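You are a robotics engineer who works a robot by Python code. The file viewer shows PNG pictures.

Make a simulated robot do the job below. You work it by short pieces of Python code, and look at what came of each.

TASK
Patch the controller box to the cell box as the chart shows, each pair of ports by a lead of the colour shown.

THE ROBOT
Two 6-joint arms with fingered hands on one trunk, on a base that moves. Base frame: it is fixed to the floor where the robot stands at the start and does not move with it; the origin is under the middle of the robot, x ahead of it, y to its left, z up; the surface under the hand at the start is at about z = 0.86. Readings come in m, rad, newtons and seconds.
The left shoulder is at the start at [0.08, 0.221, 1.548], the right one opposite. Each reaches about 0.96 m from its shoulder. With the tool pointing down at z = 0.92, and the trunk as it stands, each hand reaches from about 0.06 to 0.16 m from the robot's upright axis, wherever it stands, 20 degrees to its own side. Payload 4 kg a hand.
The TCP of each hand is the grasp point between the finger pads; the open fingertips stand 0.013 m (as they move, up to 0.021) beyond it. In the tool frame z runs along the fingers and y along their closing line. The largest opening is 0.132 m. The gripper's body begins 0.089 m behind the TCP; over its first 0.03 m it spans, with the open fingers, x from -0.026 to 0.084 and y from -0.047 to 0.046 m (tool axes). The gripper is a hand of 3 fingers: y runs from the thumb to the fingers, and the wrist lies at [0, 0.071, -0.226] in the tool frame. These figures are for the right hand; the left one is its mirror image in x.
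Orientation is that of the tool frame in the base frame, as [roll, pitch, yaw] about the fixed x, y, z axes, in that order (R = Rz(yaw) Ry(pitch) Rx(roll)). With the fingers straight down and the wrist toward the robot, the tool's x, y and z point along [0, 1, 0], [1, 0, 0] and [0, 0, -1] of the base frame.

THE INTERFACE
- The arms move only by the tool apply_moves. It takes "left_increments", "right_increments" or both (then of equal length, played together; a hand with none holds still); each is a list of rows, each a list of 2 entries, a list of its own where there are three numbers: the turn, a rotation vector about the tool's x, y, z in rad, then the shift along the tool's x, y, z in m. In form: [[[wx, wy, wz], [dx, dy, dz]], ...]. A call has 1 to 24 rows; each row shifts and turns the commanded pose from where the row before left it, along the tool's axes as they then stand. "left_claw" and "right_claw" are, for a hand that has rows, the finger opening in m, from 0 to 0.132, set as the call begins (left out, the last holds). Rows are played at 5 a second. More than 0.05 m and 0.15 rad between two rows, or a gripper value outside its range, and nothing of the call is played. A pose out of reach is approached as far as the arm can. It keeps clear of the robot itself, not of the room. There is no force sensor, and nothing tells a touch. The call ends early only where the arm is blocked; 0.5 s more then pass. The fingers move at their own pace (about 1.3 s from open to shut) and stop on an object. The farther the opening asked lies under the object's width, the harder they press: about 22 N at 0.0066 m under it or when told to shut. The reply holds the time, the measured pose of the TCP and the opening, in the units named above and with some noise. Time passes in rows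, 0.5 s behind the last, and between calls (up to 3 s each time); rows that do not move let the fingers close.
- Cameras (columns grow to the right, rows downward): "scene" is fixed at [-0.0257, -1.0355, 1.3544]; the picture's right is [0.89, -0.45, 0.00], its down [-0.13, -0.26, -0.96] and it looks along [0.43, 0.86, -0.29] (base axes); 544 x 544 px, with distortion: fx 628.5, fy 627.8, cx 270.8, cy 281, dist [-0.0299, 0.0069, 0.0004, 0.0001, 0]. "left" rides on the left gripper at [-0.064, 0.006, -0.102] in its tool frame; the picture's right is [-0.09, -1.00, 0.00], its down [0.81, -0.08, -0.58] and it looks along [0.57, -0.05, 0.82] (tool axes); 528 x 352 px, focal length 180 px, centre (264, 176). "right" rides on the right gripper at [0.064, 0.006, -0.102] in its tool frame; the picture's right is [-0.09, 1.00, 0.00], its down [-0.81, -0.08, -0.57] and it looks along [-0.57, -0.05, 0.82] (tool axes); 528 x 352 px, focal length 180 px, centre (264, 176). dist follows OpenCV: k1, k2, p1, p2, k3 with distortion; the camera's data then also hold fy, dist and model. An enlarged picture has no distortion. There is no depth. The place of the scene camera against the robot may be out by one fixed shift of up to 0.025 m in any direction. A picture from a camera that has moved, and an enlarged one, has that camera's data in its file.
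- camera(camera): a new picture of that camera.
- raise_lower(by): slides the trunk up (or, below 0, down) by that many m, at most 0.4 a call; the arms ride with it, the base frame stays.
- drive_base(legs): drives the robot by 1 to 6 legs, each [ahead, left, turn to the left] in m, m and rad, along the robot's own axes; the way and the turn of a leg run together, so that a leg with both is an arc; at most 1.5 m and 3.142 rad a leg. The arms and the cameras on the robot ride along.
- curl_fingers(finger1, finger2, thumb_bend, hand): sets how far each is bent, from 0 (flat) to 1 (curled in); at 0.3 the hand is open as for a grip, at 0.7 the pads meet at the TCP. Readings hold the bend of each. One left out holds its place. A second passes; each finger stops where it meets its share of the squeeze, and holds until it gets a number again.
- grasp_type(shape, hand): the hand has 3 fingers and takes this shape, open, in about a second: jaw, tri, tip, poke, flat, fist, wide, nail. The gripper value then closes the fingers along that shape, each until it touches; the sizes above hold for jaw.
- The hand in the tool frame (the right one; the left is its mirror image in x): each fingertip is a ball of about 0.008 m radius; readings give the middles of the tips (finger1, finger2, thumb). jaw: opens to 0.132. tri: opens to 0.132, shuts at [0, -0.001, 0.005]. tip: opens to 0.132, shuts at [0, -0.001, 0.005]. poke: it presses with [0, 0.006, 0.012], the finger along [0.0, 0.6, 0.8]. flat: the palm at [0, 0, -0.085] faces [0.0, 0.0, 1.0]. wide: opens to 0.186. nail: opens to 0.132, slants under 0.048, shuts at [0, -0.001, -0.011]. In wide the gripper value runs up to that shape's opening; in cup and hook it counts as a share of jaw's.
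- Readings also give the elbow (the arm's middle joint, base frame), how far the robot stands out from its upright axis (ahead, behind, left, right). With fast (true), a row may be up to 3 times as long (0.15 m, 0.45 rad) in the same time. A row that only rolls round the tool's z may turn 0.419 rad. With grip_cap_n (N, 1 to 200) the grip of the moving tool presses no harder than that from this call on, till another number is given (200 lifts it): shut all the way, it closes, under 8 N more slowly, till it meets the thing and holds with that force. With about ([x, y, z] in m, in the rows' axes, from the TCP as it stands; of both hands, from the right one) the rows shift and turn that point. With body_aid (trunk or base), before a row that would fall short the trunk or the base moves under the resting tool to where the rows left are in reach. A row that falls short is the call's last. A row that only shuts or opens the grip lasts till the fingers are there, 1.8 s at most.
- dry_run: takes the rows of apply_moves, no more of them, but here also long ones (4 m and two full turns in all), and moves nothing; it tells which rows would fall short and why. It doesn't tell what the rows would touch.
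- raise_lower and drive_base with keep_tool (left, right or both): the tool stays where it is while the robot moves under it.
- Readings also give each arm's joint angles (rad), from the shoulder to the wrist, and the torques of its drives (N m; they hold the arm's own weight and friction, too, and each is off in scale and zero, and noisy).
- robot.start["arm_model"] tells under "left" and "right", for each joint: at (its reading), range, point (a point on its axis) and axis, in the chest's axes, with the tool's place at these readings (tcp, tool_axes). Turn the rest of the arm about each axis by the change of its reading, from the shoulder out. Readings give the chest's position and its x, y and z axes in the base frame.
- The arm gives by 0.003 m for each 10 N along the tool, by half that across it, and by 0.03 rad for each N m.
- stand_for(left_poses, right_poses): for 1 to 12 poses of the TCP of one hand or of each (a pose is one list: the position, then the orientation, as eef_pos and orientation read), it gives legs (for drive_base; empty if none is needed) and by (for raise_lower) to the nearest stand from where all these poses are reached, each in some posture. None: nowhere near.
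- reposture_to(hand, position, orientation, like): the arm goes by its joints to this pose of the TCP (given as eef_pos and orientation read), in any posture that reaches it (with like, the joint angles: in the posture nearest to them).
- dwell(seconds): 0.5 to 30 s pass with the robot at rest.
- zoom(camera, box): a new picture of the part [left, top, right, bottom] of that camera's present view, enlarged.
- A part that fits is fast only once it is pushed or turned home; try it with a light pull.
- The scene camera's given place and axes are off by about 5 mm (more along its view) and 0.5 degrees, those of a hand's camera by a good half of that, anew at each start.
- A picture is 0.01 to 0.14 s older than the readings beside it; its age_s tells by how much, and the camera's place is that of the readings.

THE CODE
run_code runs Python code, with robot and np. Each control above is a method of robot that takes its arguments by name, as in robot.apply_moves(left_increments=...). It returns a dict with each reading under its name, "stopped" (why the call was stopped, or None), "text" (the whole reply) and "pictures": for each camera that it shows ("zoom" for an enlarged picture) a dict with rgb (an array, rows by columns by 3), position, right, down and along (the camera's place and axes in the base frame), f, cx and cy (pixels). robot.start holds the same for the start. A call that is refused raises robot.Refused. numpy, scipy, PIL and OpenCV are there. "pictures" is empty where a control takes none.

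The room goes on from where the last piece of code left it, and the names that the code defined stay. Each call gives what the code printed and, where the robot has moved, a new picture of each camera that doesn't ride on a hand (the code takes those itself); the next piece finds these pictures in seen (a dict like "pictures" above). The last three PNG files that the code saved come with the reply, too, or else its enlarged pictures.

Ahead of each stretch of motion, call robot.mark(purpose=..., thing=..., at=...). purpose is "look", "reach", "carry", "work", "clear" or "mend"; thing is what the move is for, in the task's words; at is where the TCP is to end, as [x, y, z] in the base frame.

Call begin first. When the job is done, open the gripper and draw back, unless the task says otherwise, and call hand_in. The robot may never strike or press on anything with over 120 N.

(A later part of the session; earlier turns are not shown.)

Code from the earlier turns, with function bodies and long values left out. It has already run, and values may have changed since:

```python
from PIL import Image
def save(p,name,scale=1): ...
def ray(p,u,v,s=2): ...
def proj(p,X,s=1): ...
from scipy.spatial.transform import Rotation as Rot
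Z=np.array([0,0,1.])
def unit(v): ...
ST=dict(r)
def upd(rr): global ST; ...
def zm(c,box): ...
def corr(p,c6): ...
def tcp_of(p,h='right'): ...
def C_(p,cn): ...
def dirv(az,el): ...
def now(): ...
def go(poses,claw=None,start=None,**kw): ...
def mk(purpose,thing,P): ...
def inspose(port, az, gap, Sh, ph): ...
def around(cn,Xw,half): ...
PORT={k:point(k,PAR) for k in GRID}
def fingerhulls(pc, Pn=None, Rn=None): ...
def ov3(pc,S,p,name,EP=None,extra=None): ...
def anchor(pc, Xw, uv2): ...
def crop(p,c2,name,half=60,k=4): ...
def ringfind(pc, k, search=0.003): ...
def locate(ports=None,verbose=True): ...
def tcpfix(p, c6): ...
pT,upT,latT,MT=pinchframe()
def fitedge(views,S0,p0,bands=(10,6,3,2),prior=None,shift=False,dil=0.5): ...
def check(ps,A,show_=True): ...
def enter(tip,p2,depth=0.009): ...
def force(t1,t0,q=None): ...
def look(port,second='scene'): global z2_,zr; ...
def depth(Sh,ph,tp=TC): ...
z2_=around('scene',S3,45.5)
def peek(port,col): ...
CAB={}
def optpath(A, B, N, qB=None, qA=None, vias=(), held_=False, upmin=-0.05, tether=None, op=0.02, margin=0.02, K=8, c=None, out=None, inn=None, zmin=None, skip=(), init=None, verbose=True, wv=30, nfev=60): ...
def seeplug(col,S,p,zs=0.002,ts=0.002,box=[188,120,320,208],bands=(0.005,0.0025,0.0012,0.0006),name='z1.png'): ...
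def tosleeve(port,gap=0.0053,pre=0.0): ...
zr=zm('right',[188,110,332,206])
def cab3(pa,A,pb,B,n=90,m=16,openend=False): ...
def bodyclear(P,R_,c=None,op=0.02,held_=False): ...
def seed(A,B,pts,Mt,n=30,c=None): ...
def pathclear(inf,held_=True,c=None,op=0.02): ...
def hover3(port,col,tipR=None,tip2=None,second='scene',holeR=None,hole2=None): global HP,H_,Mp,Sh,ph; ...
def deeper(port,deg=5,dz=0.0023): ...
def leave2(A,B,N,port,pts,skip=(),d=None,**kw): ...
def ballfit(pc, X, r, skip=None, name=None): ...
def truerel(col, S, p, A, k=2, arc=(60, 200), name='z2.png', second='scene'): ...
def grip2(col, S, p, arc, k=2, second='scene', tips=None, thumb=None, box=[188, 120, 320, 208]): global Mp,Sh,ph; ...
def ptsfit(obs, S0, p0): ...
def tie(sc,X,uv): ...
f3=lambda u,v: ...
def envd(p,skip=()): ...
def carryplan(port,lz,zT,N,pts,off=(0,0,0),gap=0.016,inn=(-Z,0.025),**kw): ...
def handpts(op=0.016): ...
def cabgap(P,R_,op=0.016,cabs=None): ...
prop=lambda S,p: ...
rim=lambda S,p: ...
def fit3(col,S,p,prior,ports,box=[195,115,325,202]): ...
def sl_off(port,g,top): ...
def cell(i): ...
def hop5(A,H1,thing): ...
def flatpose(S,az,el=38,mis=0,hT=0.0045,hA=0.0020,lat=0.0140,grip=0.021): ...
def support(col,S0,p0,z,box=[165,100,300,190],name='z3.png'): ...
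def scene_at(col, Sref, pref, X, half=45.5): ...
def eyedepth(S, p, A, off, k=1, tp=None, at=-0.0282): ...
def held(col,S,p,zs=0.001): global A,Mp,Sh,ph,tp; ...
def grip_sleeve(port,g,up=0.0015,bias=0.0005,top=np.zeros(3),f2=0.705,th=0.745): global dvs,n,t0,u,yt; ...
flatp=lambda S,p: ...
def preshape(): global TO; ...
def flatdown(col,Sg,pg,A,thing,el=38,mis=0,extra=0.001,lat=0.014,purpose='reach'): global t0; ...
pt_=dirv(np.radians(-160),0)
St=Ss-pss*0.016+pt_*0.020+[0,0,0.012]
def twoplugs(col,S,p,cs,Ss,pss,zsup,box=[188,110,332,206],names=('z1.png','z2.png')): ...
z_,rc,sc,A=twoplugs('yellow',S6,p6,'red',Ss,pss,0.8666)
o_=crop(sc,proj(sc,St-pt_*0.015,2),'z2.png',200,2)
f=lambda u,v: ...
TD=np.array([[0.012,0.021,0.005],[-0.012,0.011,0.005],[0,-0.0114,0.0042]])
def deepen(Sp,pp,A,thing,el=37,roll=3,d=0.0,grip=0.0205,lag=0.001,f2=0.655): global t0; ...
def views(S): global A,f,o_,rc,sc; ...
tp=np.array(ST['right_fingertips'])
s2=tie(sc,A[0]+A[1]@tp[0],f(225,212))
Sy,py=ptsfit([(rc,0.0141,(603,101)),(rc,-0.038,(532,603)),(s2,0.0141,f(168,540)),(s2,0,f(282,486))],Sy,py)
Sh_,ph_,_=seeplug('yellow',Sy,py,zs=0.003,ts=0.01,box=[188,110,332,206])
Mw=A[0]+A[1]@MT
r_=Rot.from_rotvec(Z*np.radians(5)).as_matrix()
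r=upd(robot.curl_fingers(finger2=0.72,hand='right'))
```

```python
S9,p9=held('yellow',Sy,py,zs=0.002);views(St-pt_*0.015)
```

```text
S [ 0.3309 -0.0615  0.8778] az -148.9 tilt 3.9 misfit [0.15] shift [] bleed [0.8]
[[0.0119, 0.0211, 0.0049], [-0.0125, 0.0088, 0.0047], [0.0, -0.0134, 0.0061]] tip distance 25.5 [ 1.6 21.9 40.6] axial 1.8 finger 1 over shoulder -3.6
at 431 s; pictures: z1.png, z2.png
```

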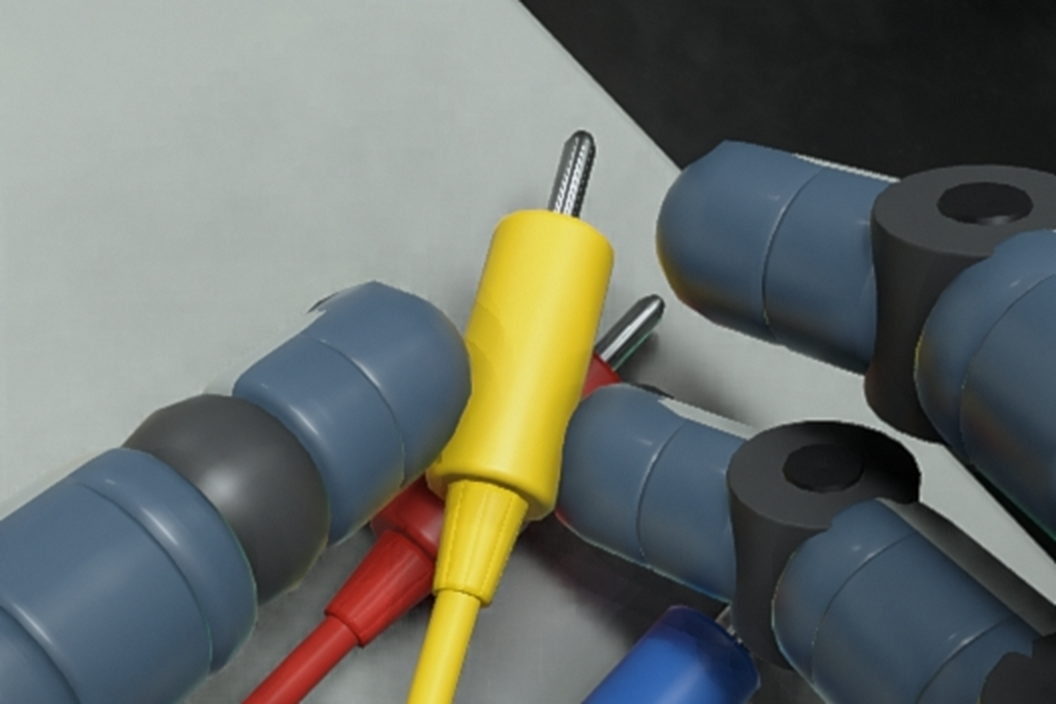

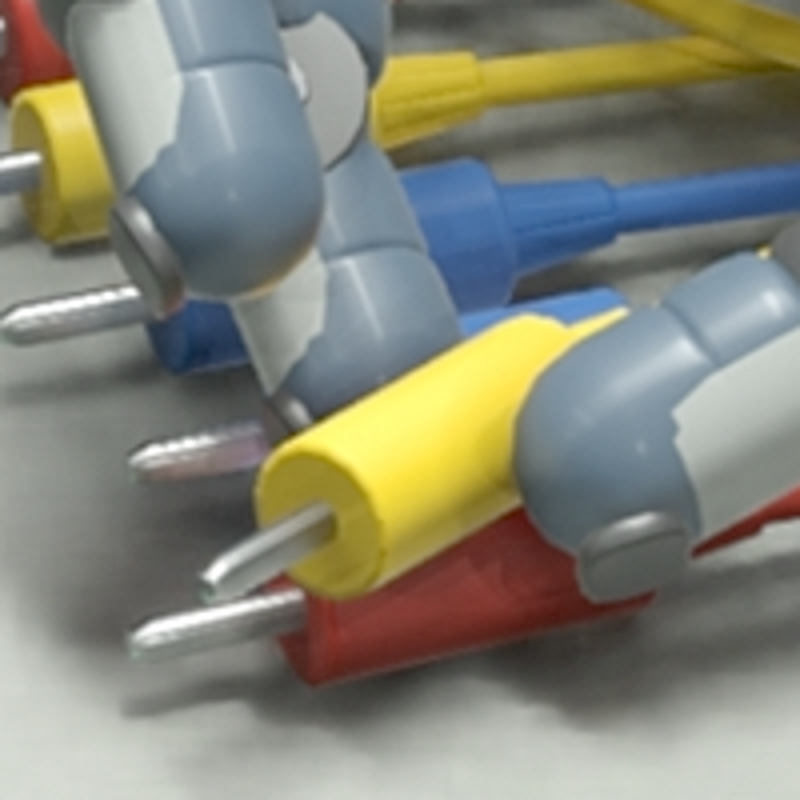

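```python
tp=np.array(ST['right_fingertips']);s2=tie(sc,A[0]+A[1]@tp[0],f(224,194))
Sy,py=ptsfit([(rc,0.0141,(585,131)),(rc,-0.038,(462,591)),(s2,0.0141,f(202,590)),(s2,0,f(322,521))],Sy,py)
print(Sy,np.degrees(np.arctan2(py[1],py[0])),np.degrees(np.arcsin(py[2])),np.round(depth(A[1].T@(Sy-A[0]),A[1].T@py,tp),1))
print('thumb',proj(s2,A[0]+A[1]@tp[2],2)*2-np.array(o_)*2,'finger 2',proj(s2,A[0]+A[1]@tp[1],2)*2-np.array(o_)*2)
# the tips' places from the hand camera: ball outlines against the picture
def tipsfromcam(rc,A,tp,pts):
    out=tp.copy()
    for k,uv in pts.items():
        X=A[0]+A[1]@tp[k];o,d_=ray(rc,*uv);n_=A[1][:,0];X2=o+d_*((X-o)@n_-(tp[k,0]-(0.012,-0.012,0)[k]))/(d_@n_);out[k]=A[1].T@(X2-A[0])
    return out
for k,r_ in enumerate((0.0077,0.0077,0.0092)):
    X=A[0]+A[1]@tp[k];print(k,proj(rc,X,2),r_*2*rc['f']/((X-rc['position'])@rc['along']))
```

```text
tie [-0.9153  1.0344  1.5929]
rms 0.20
[ 0.3318 -0.0615  0.8782] -149.39806826194865 -2.2226395250451287 [-1.1 21.1 34.5]
thumb [624.4432 461.7139] finger 2 [371.3269 386.5   ]
0 [739.3228 235.7139] 88.71997440624699
1 [616.8755 478.1359] 78.82821114202092
2 [371.6458 379.3204] 97.8834608710739
at 431 s; pictures: none, as the robot has not moved
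```

```python
A=now();pw=dirv(np.radians(-149),np.radians(0.5));ph=A[1].T@pw;Sh=A[1].T@((Sy+S9)/2-A[0]);Mp=Sh+ph*((((tp[1]+tp[2])/2)-Sh)@ph);print(np.round(depth(Sh,ph,tp),1))
y5=CAB.pop('y5');B=inspose('OUT 2',-130,0.018,Sh,ph);print(bodyclear(*B,held_=True));V=[[0.355,0.02,1.02],[0.37,0.16,1.09],[0.435,0.34,1.07]]
Q0=seed(A,B,[(A[0]+A[1]@Mp+[0,0,0.04],0.0),(V[0],0.3),(V[1],0.6),(V[2],0.9),([0.46,0.396,1.02],1)],Mp)
ps,inf=optpath(A,B,24,held_=True,init=Q0,vias=V,wv=12,upmin=-0.06,out=((0,0,1),0.02),inn=((0,0,-1),0.03),margin=0.025)
print(np.round([p+R_@Mp for p,R_ in ps][::2],3).tolist());print([round(float(np.degrees(np.arcsin((R_@ph)[2])))) for p,R_ in ps][::2]);pathclear(inf);print(np.round(inf['Q'][::6],2));print(check(ps,A))
```

```text
[ 0.1 21.5 37.2]
([-1.02, 0.12, 0.0, 1.44, -1.03, -0.97, -1.25], 0.85, {'ctrl': 17, 'plugs': 33, 'cables': 0})
{'cost': 0.93, 'pen': {'len': 0.15, 'rot': 0.12, 'q': 0.1, 'acc': 0.19, 'qacc': 0.26, 'via0': 0.02, 'via1': 0.05}, 'clear': {'table': 0.033, 'ctrl': 0.039, 'plugs': 0.036, 'cables': 0.014}, 'wmax': 0.122, 'vmax': 0.038, 'upmin': -0.065, 'end': [0.029, -0.065]}
[[0.35, -0.05, 0.886], [0.351, -0.041, 0.923], [0.355, -0.014, 0.963], [0.361, 0.03, 1.008], [0.37, 0.091, 1.047], [0.382, 0.163, 1.069], [0.4, 0.237, 1.072], [0.419, 0.306, 1.064], [0.437, 0.358, 1.049], [0.451, 0.389, 1.028], [0.46, 0.397, 1.007], [0.462, 0.396, 0.979]]
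code401:5: RuntimeWarning: invalid value encountered in arcsin
  print(np.round([p+R_@Mp for p,R_ in ps][::2],3).tolist());print([round(float(np.degrees(np.arcsin((R_@ph)[2])))) for p,R_ in ps][::2]);pathclear(inf);print(np.round(inf['Q'][::6],2));print(check(ps,A))
Traceback (most recent call last):
  File "code401", line 5, in <module>
    print(np.round([p+R_@Mp for p,R_ in ps][::2],3).tolist());print([round(float(np.degrees(np.arcsin((R_@ph)[2])))) for p,R_ in ps][::2]);pathclear(inf);print(np.round(inf['Q'][::6],2));print(check(ps,A))
                                                                     ~~~~~^^^^^^^^^^^^^^^^^^^^^^^^^^^^^^^^^^^^^^^^^^
ValueError: cannot convert float NaN to integer
at 431 s; pictures: 1837_zoom.png
```

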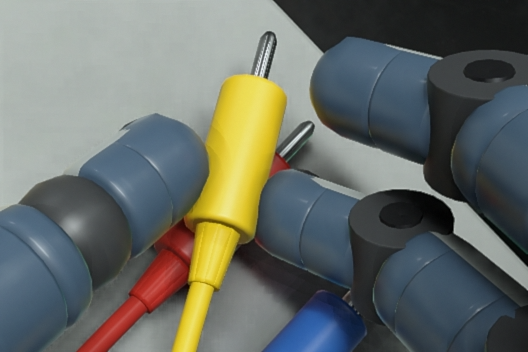

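```python
pathclear(inf)
if check(ps,A):
    mk('carry','second yellow lead, second plug to OUT 2',B[0]);go(ps[:3],start=A);print(ST['right_fingertips'])
```

```text
table [9, 17, 33, 52, 70, 91, 99, 99, 99, 99, 99, 99, 99, 99, 99, 99, 99, 99, 99, 99, 99, 99, 98, 84, 77]
ctrl [99, 99, 99, 99, 99, 99, 99, 99, 99, 99, 99, 99, 99, 99, 99, 99, 99, 99, 88, 76, 65, 54, 39, 25, 18]
cables [69, 76, 92, 99, 99, 99, 99, 99, 99, 99, 99, 88, 74, 68, 76, 60, 52, 51, 35, 24, 21, 22, 14, 5, -1]
right 24 rows; far: [] min margin 0.14 max step 0.19 end q [-1.02  0.12  0.    1.44 -1.03 -0.97 -1.25]
right clear {'table': (0.017, 0, 2), 'back': (0.393, 1, 10), 'left': (0.099, 23, 1), 'cell': (0.071, 0, 7), 'ctrl': (0.029, 23, 0), 'chart': (0.218, 23, 2)}
every row is in reach
t 432.6 err [-0.8374 -1.2693  0.2634] mm [-0.0047 -0.0039  0.0047] w 0.022 cz 1.54
[[0.0119, 0.0211, 0.0049], [-0.0125, 0.0088, 0.0047], [-0.0003, -0.014, 0.0058]]
at 433 s; pictures: scene
```

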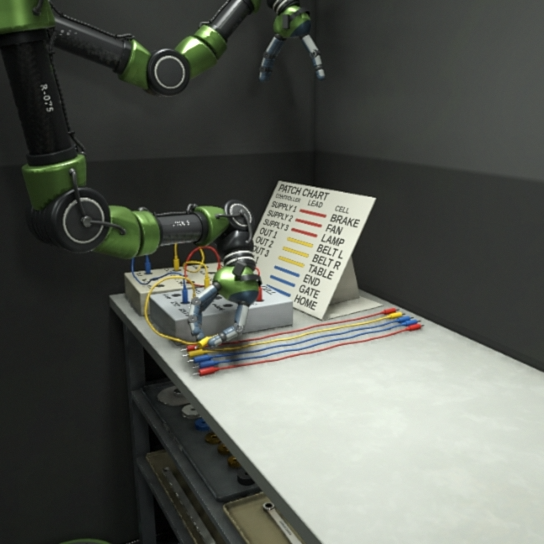

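```python
Pn,Rn=now();views(Pn+Rn@Mp)
```

```text
at 433 s; pictures: z1.png, z2.png
```

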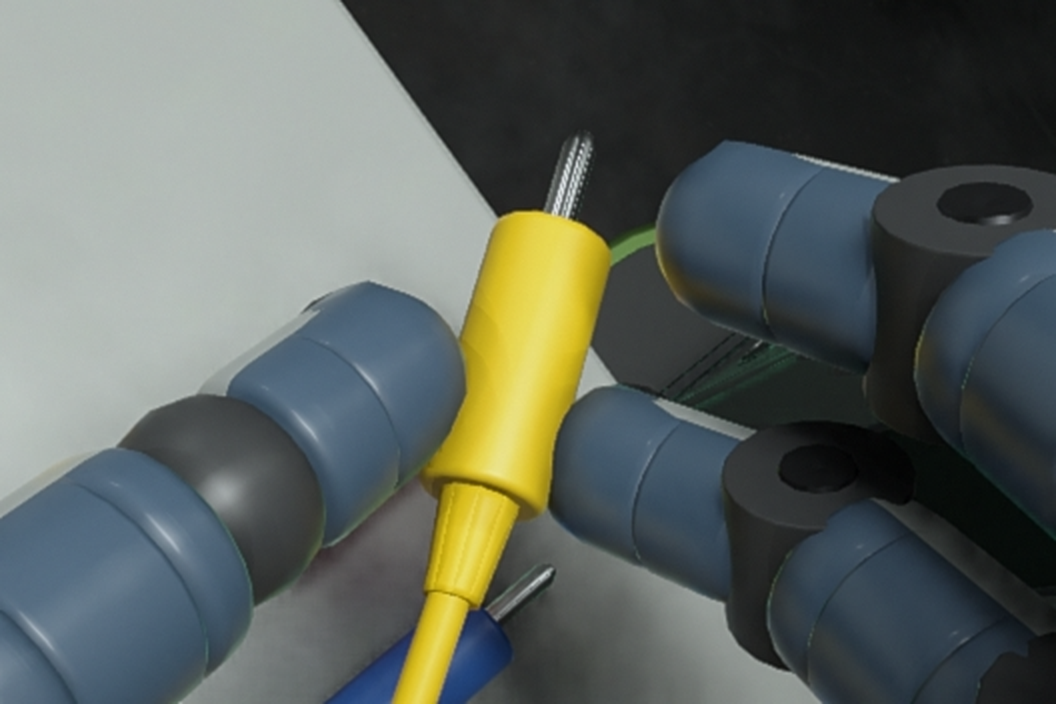

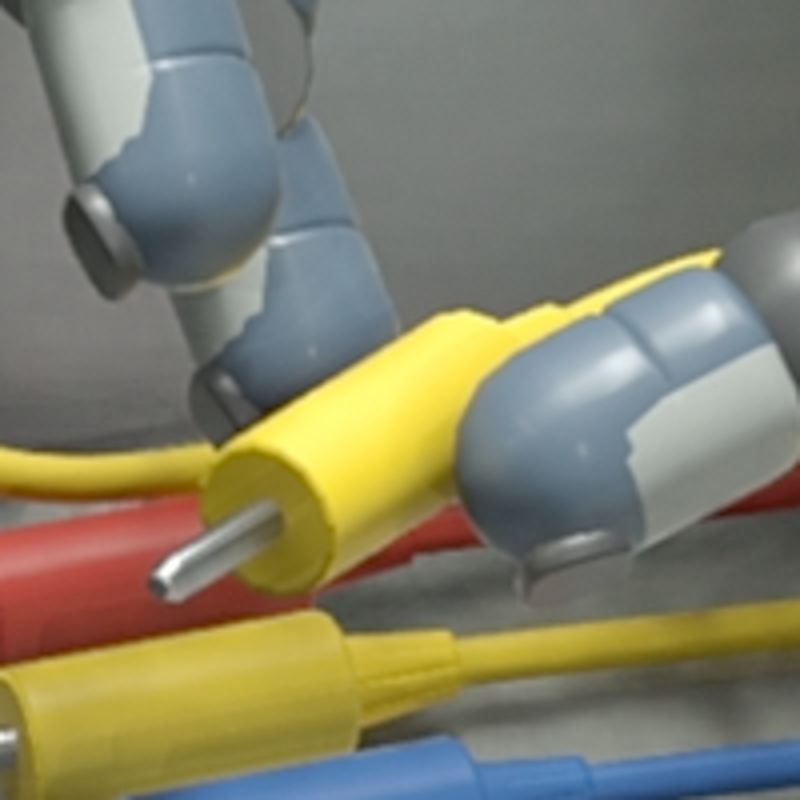

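```python
go(ps[3:],start=ps[2]);print(ST['right_fingertips'])
```

```text
t 437.2 err [-0.2064 -0.9475 -0.3245] mm [-0.0034 -0.0015  0.0005] w 0.0217 cz 1.5393
[[0.0119, 0.0211, 0.0049], [-0.0118, 0.0078, 0.0051], [-0.0003, -0.014, 0.0058]]
at 437 s; pictures: scene
```

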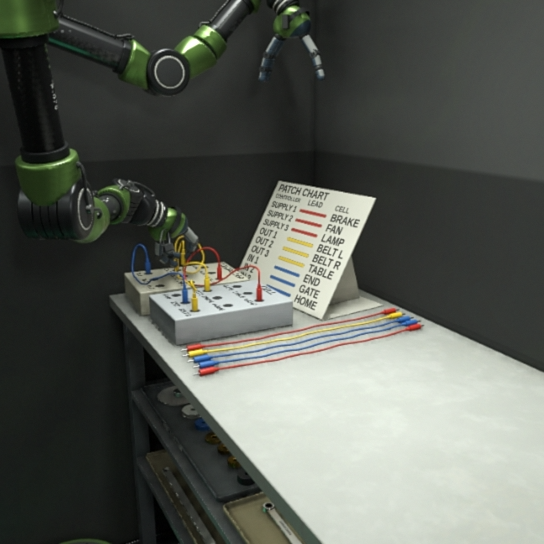

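```python
save(around('left',np.array([0.44,0.32,0.96]),80),'z3.png',2);look('OUT 2')
```

```text
crop origin (386, 408)
at 437 s; pictures: z3.png, z1.png, z2.png
```

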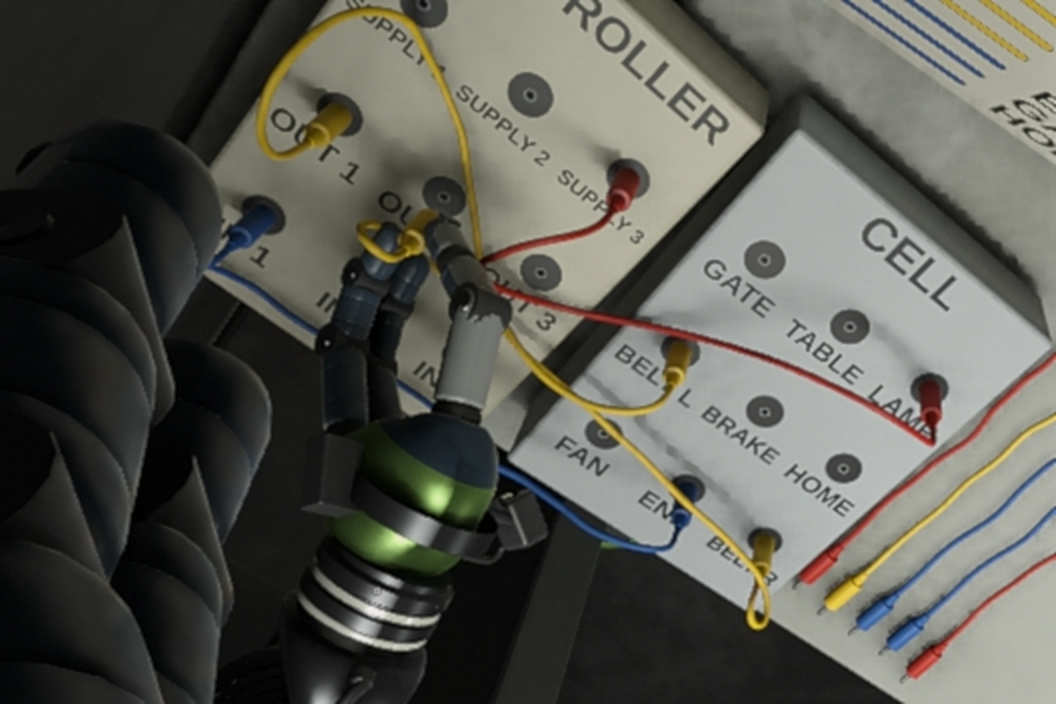

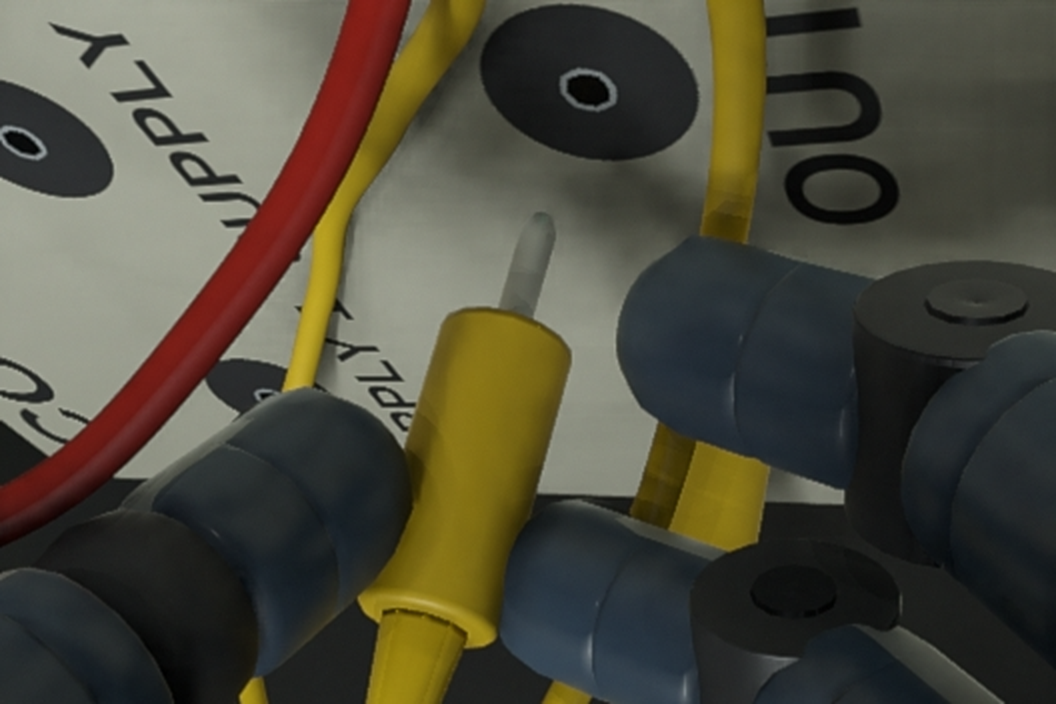

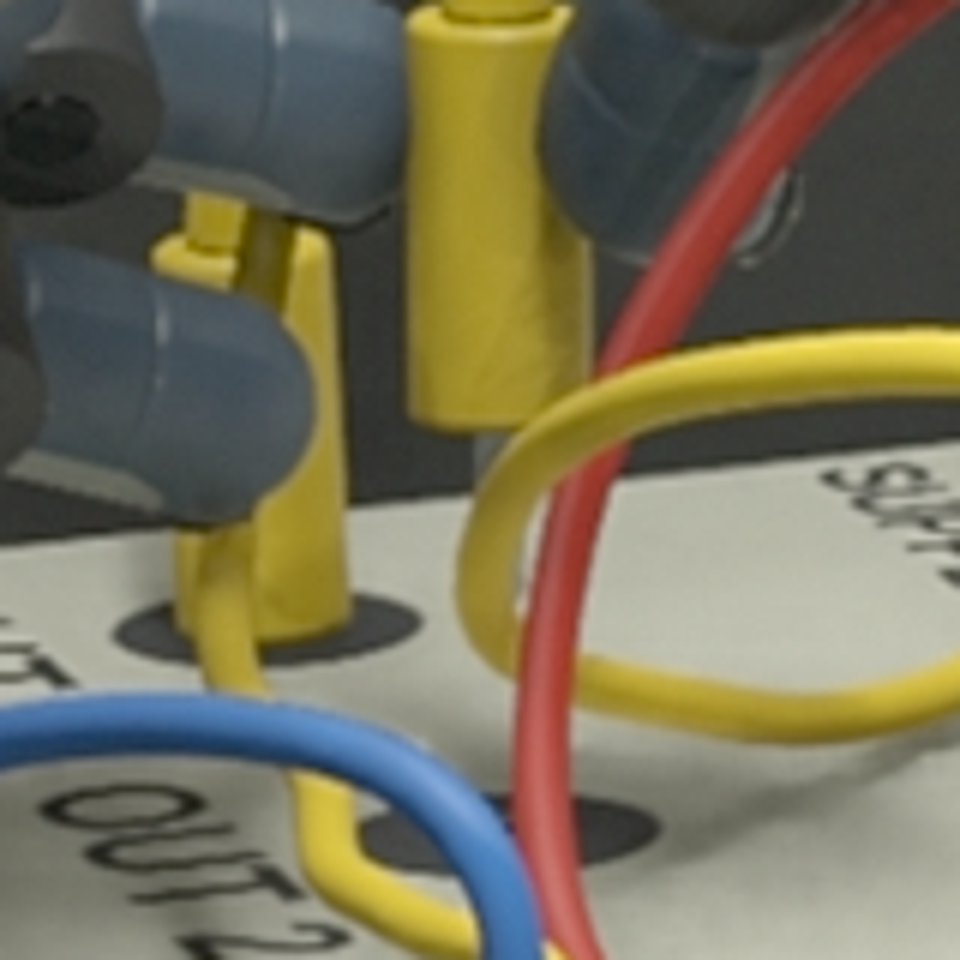

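```python
zsc=z2_;look('OUT 2','left');save(robot.camera(camera='right')['pictures']['right'],'z3.png',2)
```

```text
crop origin (374, 184)
at 437 s; pictures: z1.png, z2.png, z3.png
```

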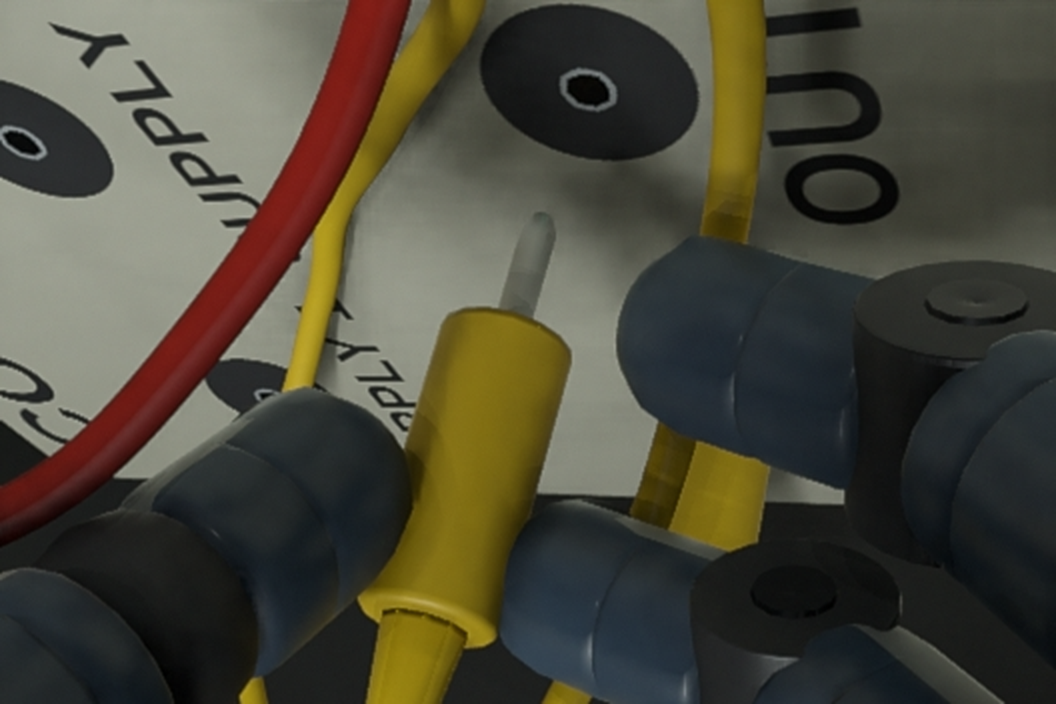

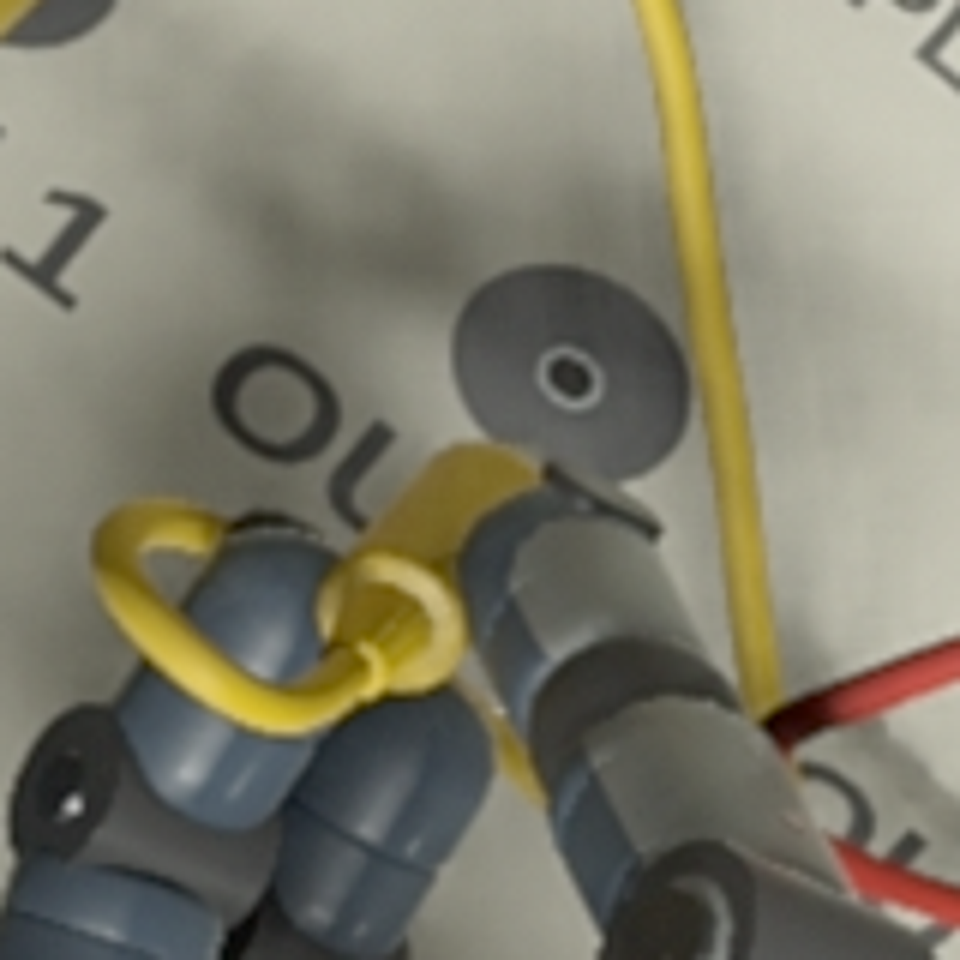

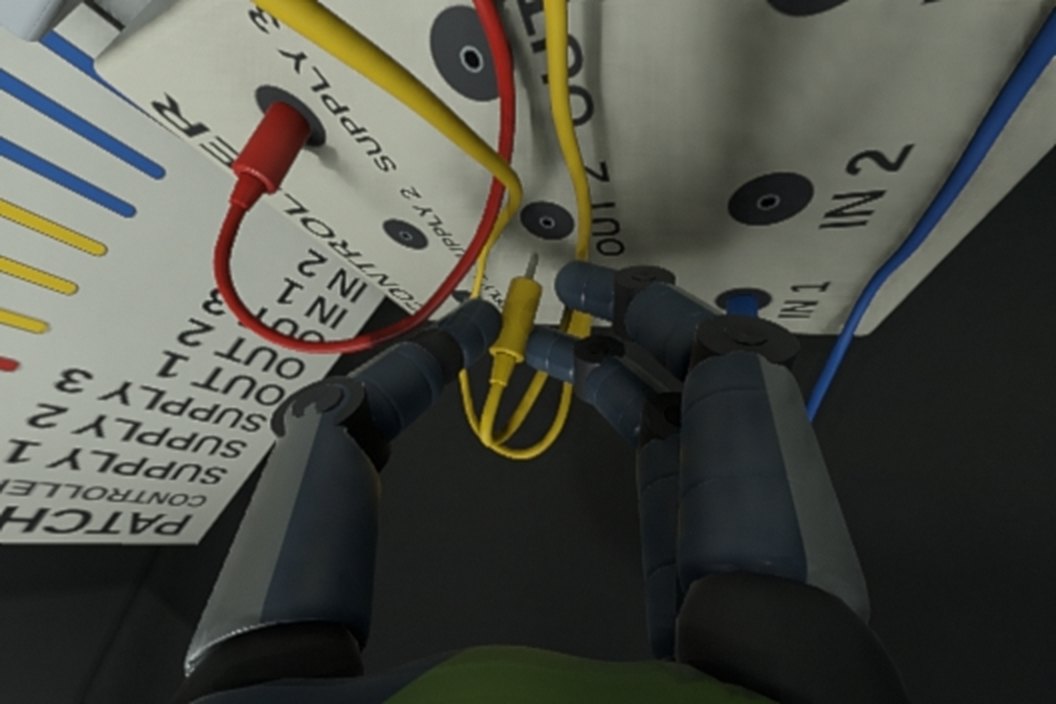

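```python
H_=PORT['OUT 2'];c6,zw=locate();r0=corr(C_(zr,'right'),c6);Pn,Rn=tcpfix(zr,c6);rc=anchor(r0,H_,ringfind(r0,'OUT 2',0.004)[0]);Pn=Pn+rc['position']-r0['position']
l0=C_(z2_,'left');lc=anchor(l0,H_,ringfind(l0,'OUT 2',0.004)[0]);fs=lambda u,v:(386+u/3,408+v/3);fl=lambda u,v:(374+u/3,184+v/3);sc=anchor(C_(zsc,'scene'),H_,fs(510,831));print((sc['position']-C_(zsc,'scene')['position'])*1e3)
S0,p0=ptsfit([(rc,0.0141,(543,212)),(lc,-0.0282,fl(393,624)),(lc,-0.038,fl(366,672)),(sc,0,fs(503,417)),(sc,-0.0282,fs(497,22))],Pn+Rn@Sh,Rn@ph);print((S0+p0*0.0141-H_)*1e3,p0)
S2,p2,EP,e,sh,pp=fitedge([(rc,fingerhulls(rc,Pn,Rn),1),(sc,fingerhulls(sc,Pn,Rn),1),(lc,fingerhulls(lc,Pn,Rn),1)],S0,p0,bands=(5,3,2),prior=lambda S,p:np.r_[(S-S0)/0.001,(p-p0)/0.03])
tip=S2+p2*0.0141-H_;tp=np.array(ST['right_fingertips']);print(tip*1e3,p2,e,[[len(a) for j,a in ep] for ep in EP],np.round(depth(Rn.T@(S2-Pn),Rn.T@p2,tp),1))
ov3(pp[0],S2,p2,'z1.png',EP[0],extra=H_);ov3(pp[1],S2,p2,'z2.png',EP[1],extra=H_);c=proj(pp[1],S2,2);Image.open('z2.png').crop((int(c[0]-150),int(c[1]-180),int(c[0]+150),int(c[1]+180))).resize((750,900),Image.BICUBIC).save('z2.png')
cb=cab3(rc,[(738,0),(735,120),(725,240),(700,340),(675,430),(655,515)],sc,[fs(*q) for q in[(370,905),(325,850),(300,770),(235,680),(225,540),(240,400),(265,260)]],m=8)
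print(np.round((cb-H_)*1e3).tolist(),'finger 1',(Pn+Rn@tp[0]-H_)*1e3)
```

```text
ports ['IN 1', 'IN 2', 'OUT 2', 'OUT 3', 'SUPPLY 2', 'SUPPLY 3'] [-0.0002 -0.0017 -0.      0.0002 -0.0009  0.0019] res 0.9
[-0.7666  0.2678  0.0371]
rms 0.27
[ 0.745  -0.1909 15.1691] [-0.0279  0.01   -0.9996]
[ 0.3873 -1.3383 16.0761] [-0.028  -0.0111 -0.9995] 0.3693971837826737 [[41, 10, 33], [38, 18, 29], [22, 0, 8]] [-0.9 21.  38.8]
miss 0.7 mm, length 0.079
[[-17.0, -5.0, -3.0], [-18.0, -3.0, 7.0], [-21.0, -11.0, 14.0], [-25.0, -19.0, 22.0], [-23.0, -12.0, 27.0], [-19.0, -4.0, 33.0], [-15.0, 5.0, 39.0], [-10.0, 15.0, 39.0]] finger 1 [-21.9834  -7.7916  35.1338]
at 437 s; pictures: z1.png, z2.png
```

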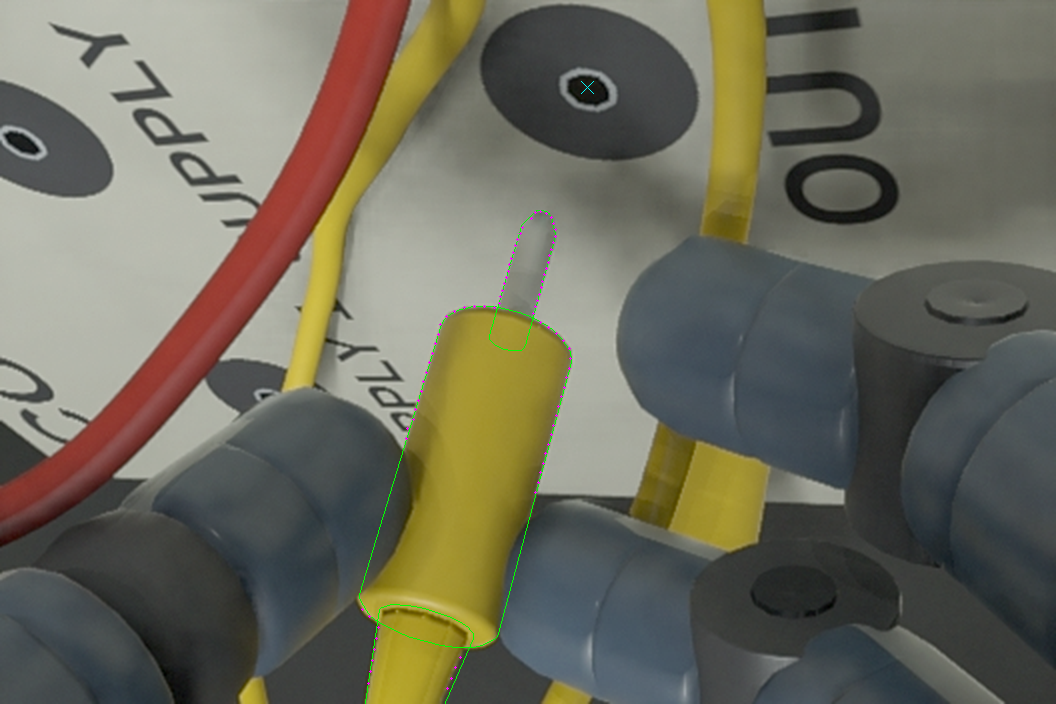

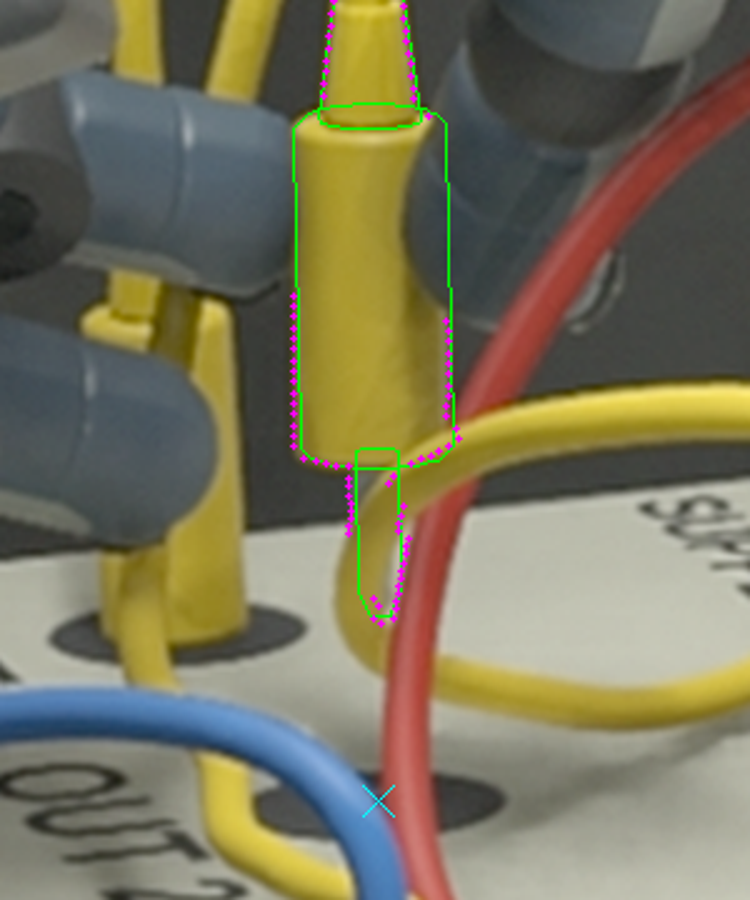

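```python
p2=unit(p0+p2);tip=np.array([0.0005,-0.0006,0.0156]);S2=H_+tip-p2*0.0141;Sh,ph=Rn.T@(S2-Pn),Rn.T@p2;Mp=Sh+ph*((((tp[1]+tp[2])/2)-Sh)@ph);print('finger 1 over shoulder %.1f'%((Sh-tp[0])@ph*1e3-8.4))
mk('work','yellow plug into OUT 2',Pn-tip-[0,0,0.007]);t0=ST['right_joint torques'];enter(tip,p2,depth=0.0093);print(force(ST['right_joint torques'],t0))
```

```text
finger 1 over shoulder -3.6
t 439.1 err [-1.2142  0.3728  2.6085] mm [ 0.0008  0.0016 -0.0005] w 0.0219 cz 1.5401
[[0.0119, 0.0211, 0.0049], [-0.0118, 0.0078, 0.0051], [-0.0003, -0.014, 0.0058]] [1.95, 9.16, -1.11, 5.69, -0.13, 0.23, -0.04]
[ 2.4977  0.9005 -5.9191]
at 439 s; pictures: scene, 1857_zoom.png
```

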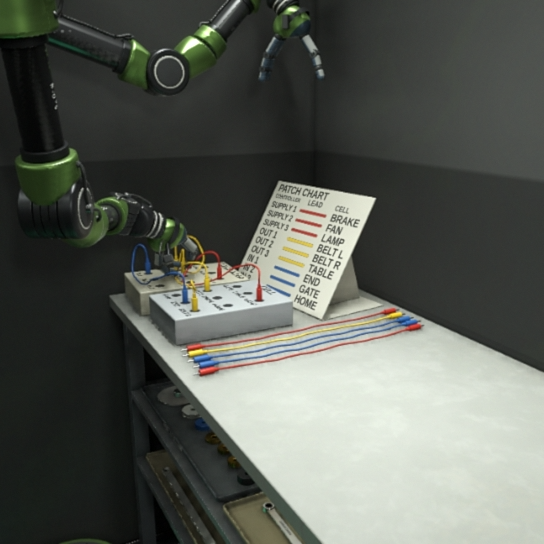

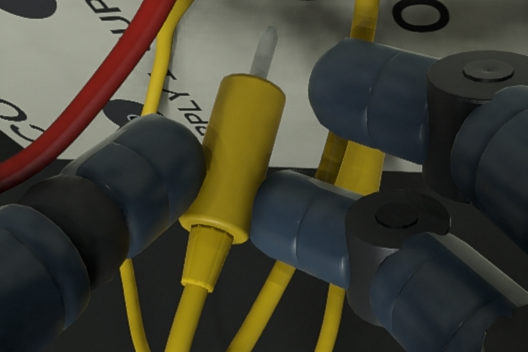

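```python
g=peek('OUT 2','yellow')
```

```text
gap by scene [8.3, 3.4, -0.4] ring 0.75
at 439 s; pictures: z1.png, z2.png
```

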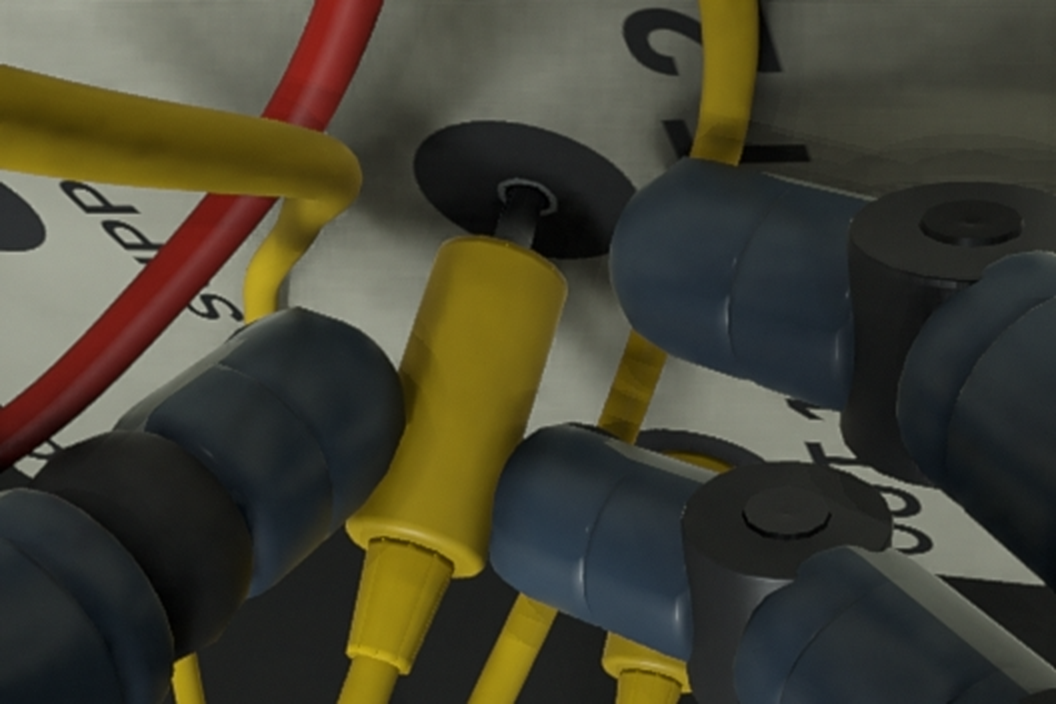

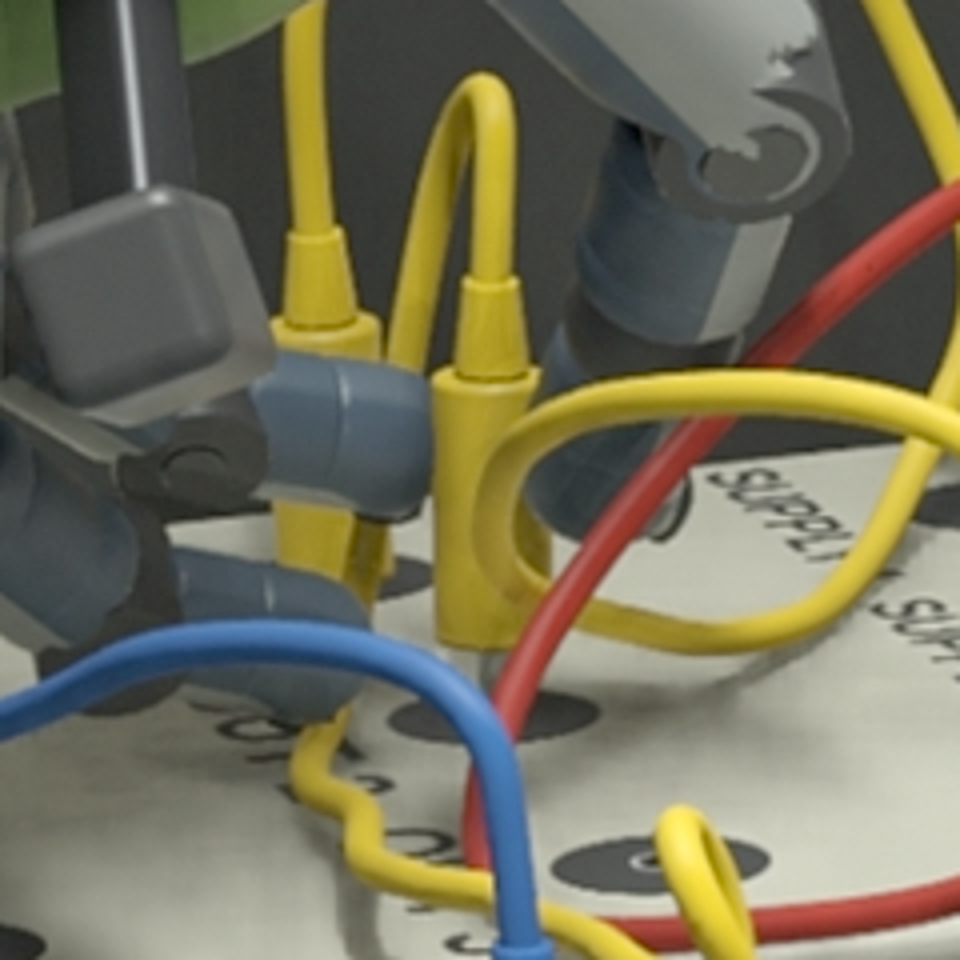

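```python
deeper('OUT 2',deg=5,dz=0.0018);print(ST['right_fingertips'],force(ST['right_joint torques'],t0))
```

```text
t 440.2 err [-1.7514 -0.1259 -0.5498] mm [ 0.0022 -0.0038  0.0024] w 0.0218 cz 1.54
[[0.0115, 0.02, 0.0047], [-0.0119, 0.0073, 0.0038], [-0.0003, -0.014, 0.0058]] [ 1.01    0.2858 -4.5967]
at 440 s; pictures: scene, 1865_zoom.png
```

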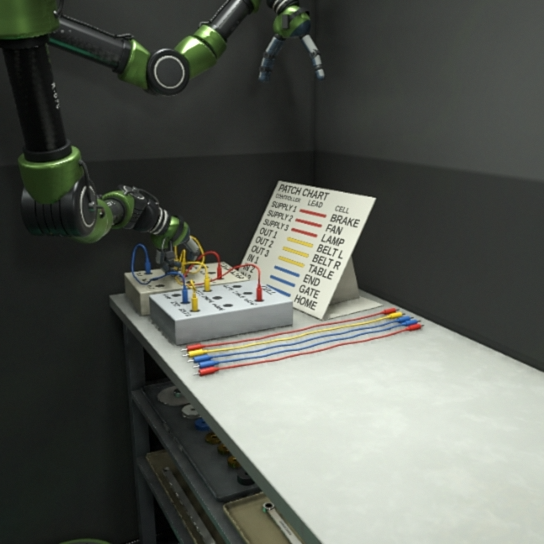

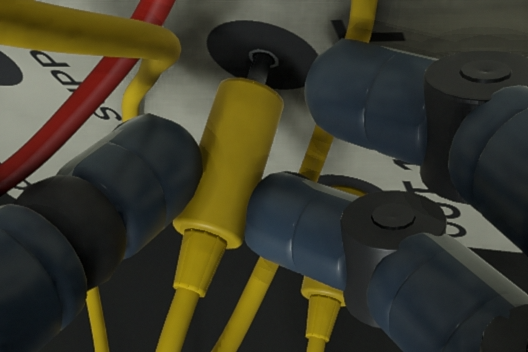

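```python
g=peek('OUT 2','yellow')
```

```text
gap by scene [7.5, 5.5, 0.7] ring 0.68
at 440 s; pictures: z1.png, z2.png
```

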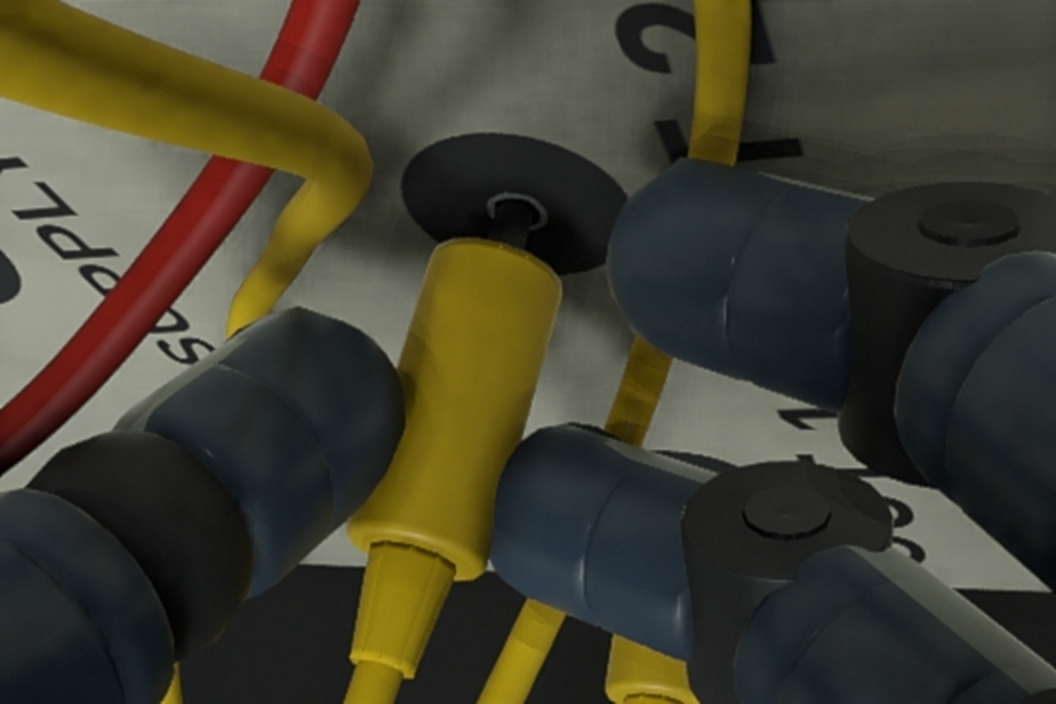

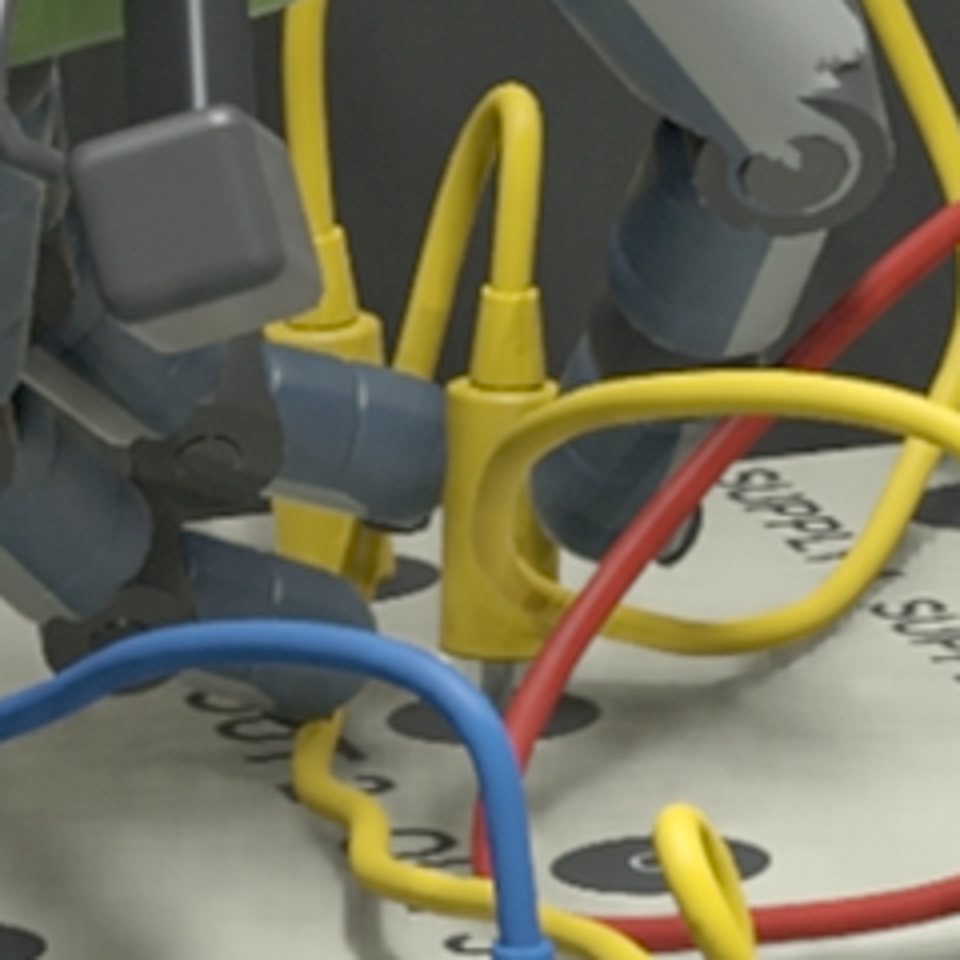

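```python
tosleeve('OUT 2',gap=0.0108)
```

```text
shift [ 2.7365 -1.9484 17.2247] turn 5.4
t 441.7 err [-0.2187 -1.1525 -0.0571] mm [-0.0081  0.0024 -0.001 ] w 0.0246 cz 1.54
at 442 s; pictures: scene, 1873_zoom.png, 1874_zoom.png
```

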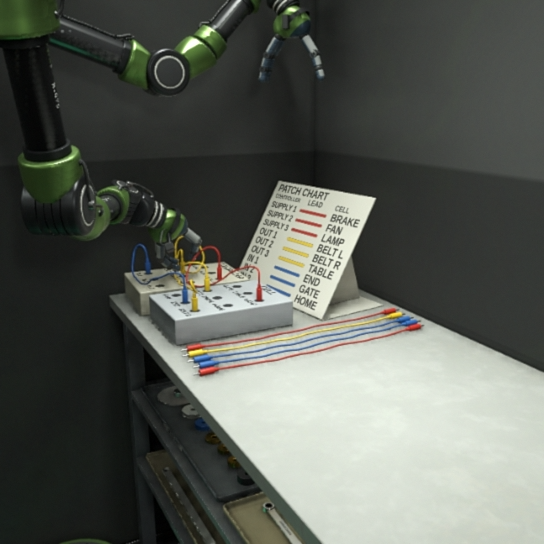

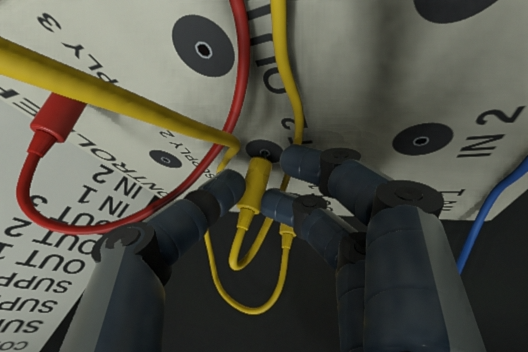

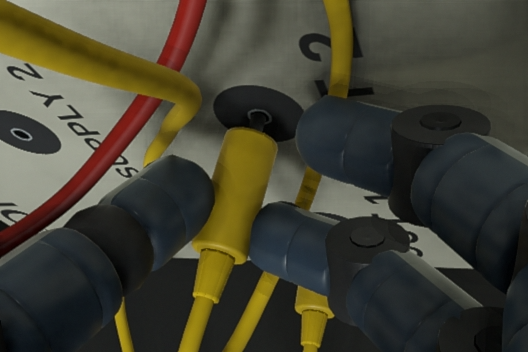

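```python
g=peek('OUT 2','yellow');zl=around('left',PORT['OUT 2']+[0,0,0.03],44);o_=crop(zl,proj(C_(zl,'left'),PORT['OUT 2']+[0,0,0.025],2),'z3.png',160,3);print(o_);dv,u,n=sl_off('OUT 2',0.007,np.zeros(3))
```

```text
gap by scene [7.0, 6.1, 7.5] ring 0.68
(374, 184)
to go: along 0.1 across -0.0 up -0.9
at 442 s; pictures: z1.png, z2.png, z3.png
```

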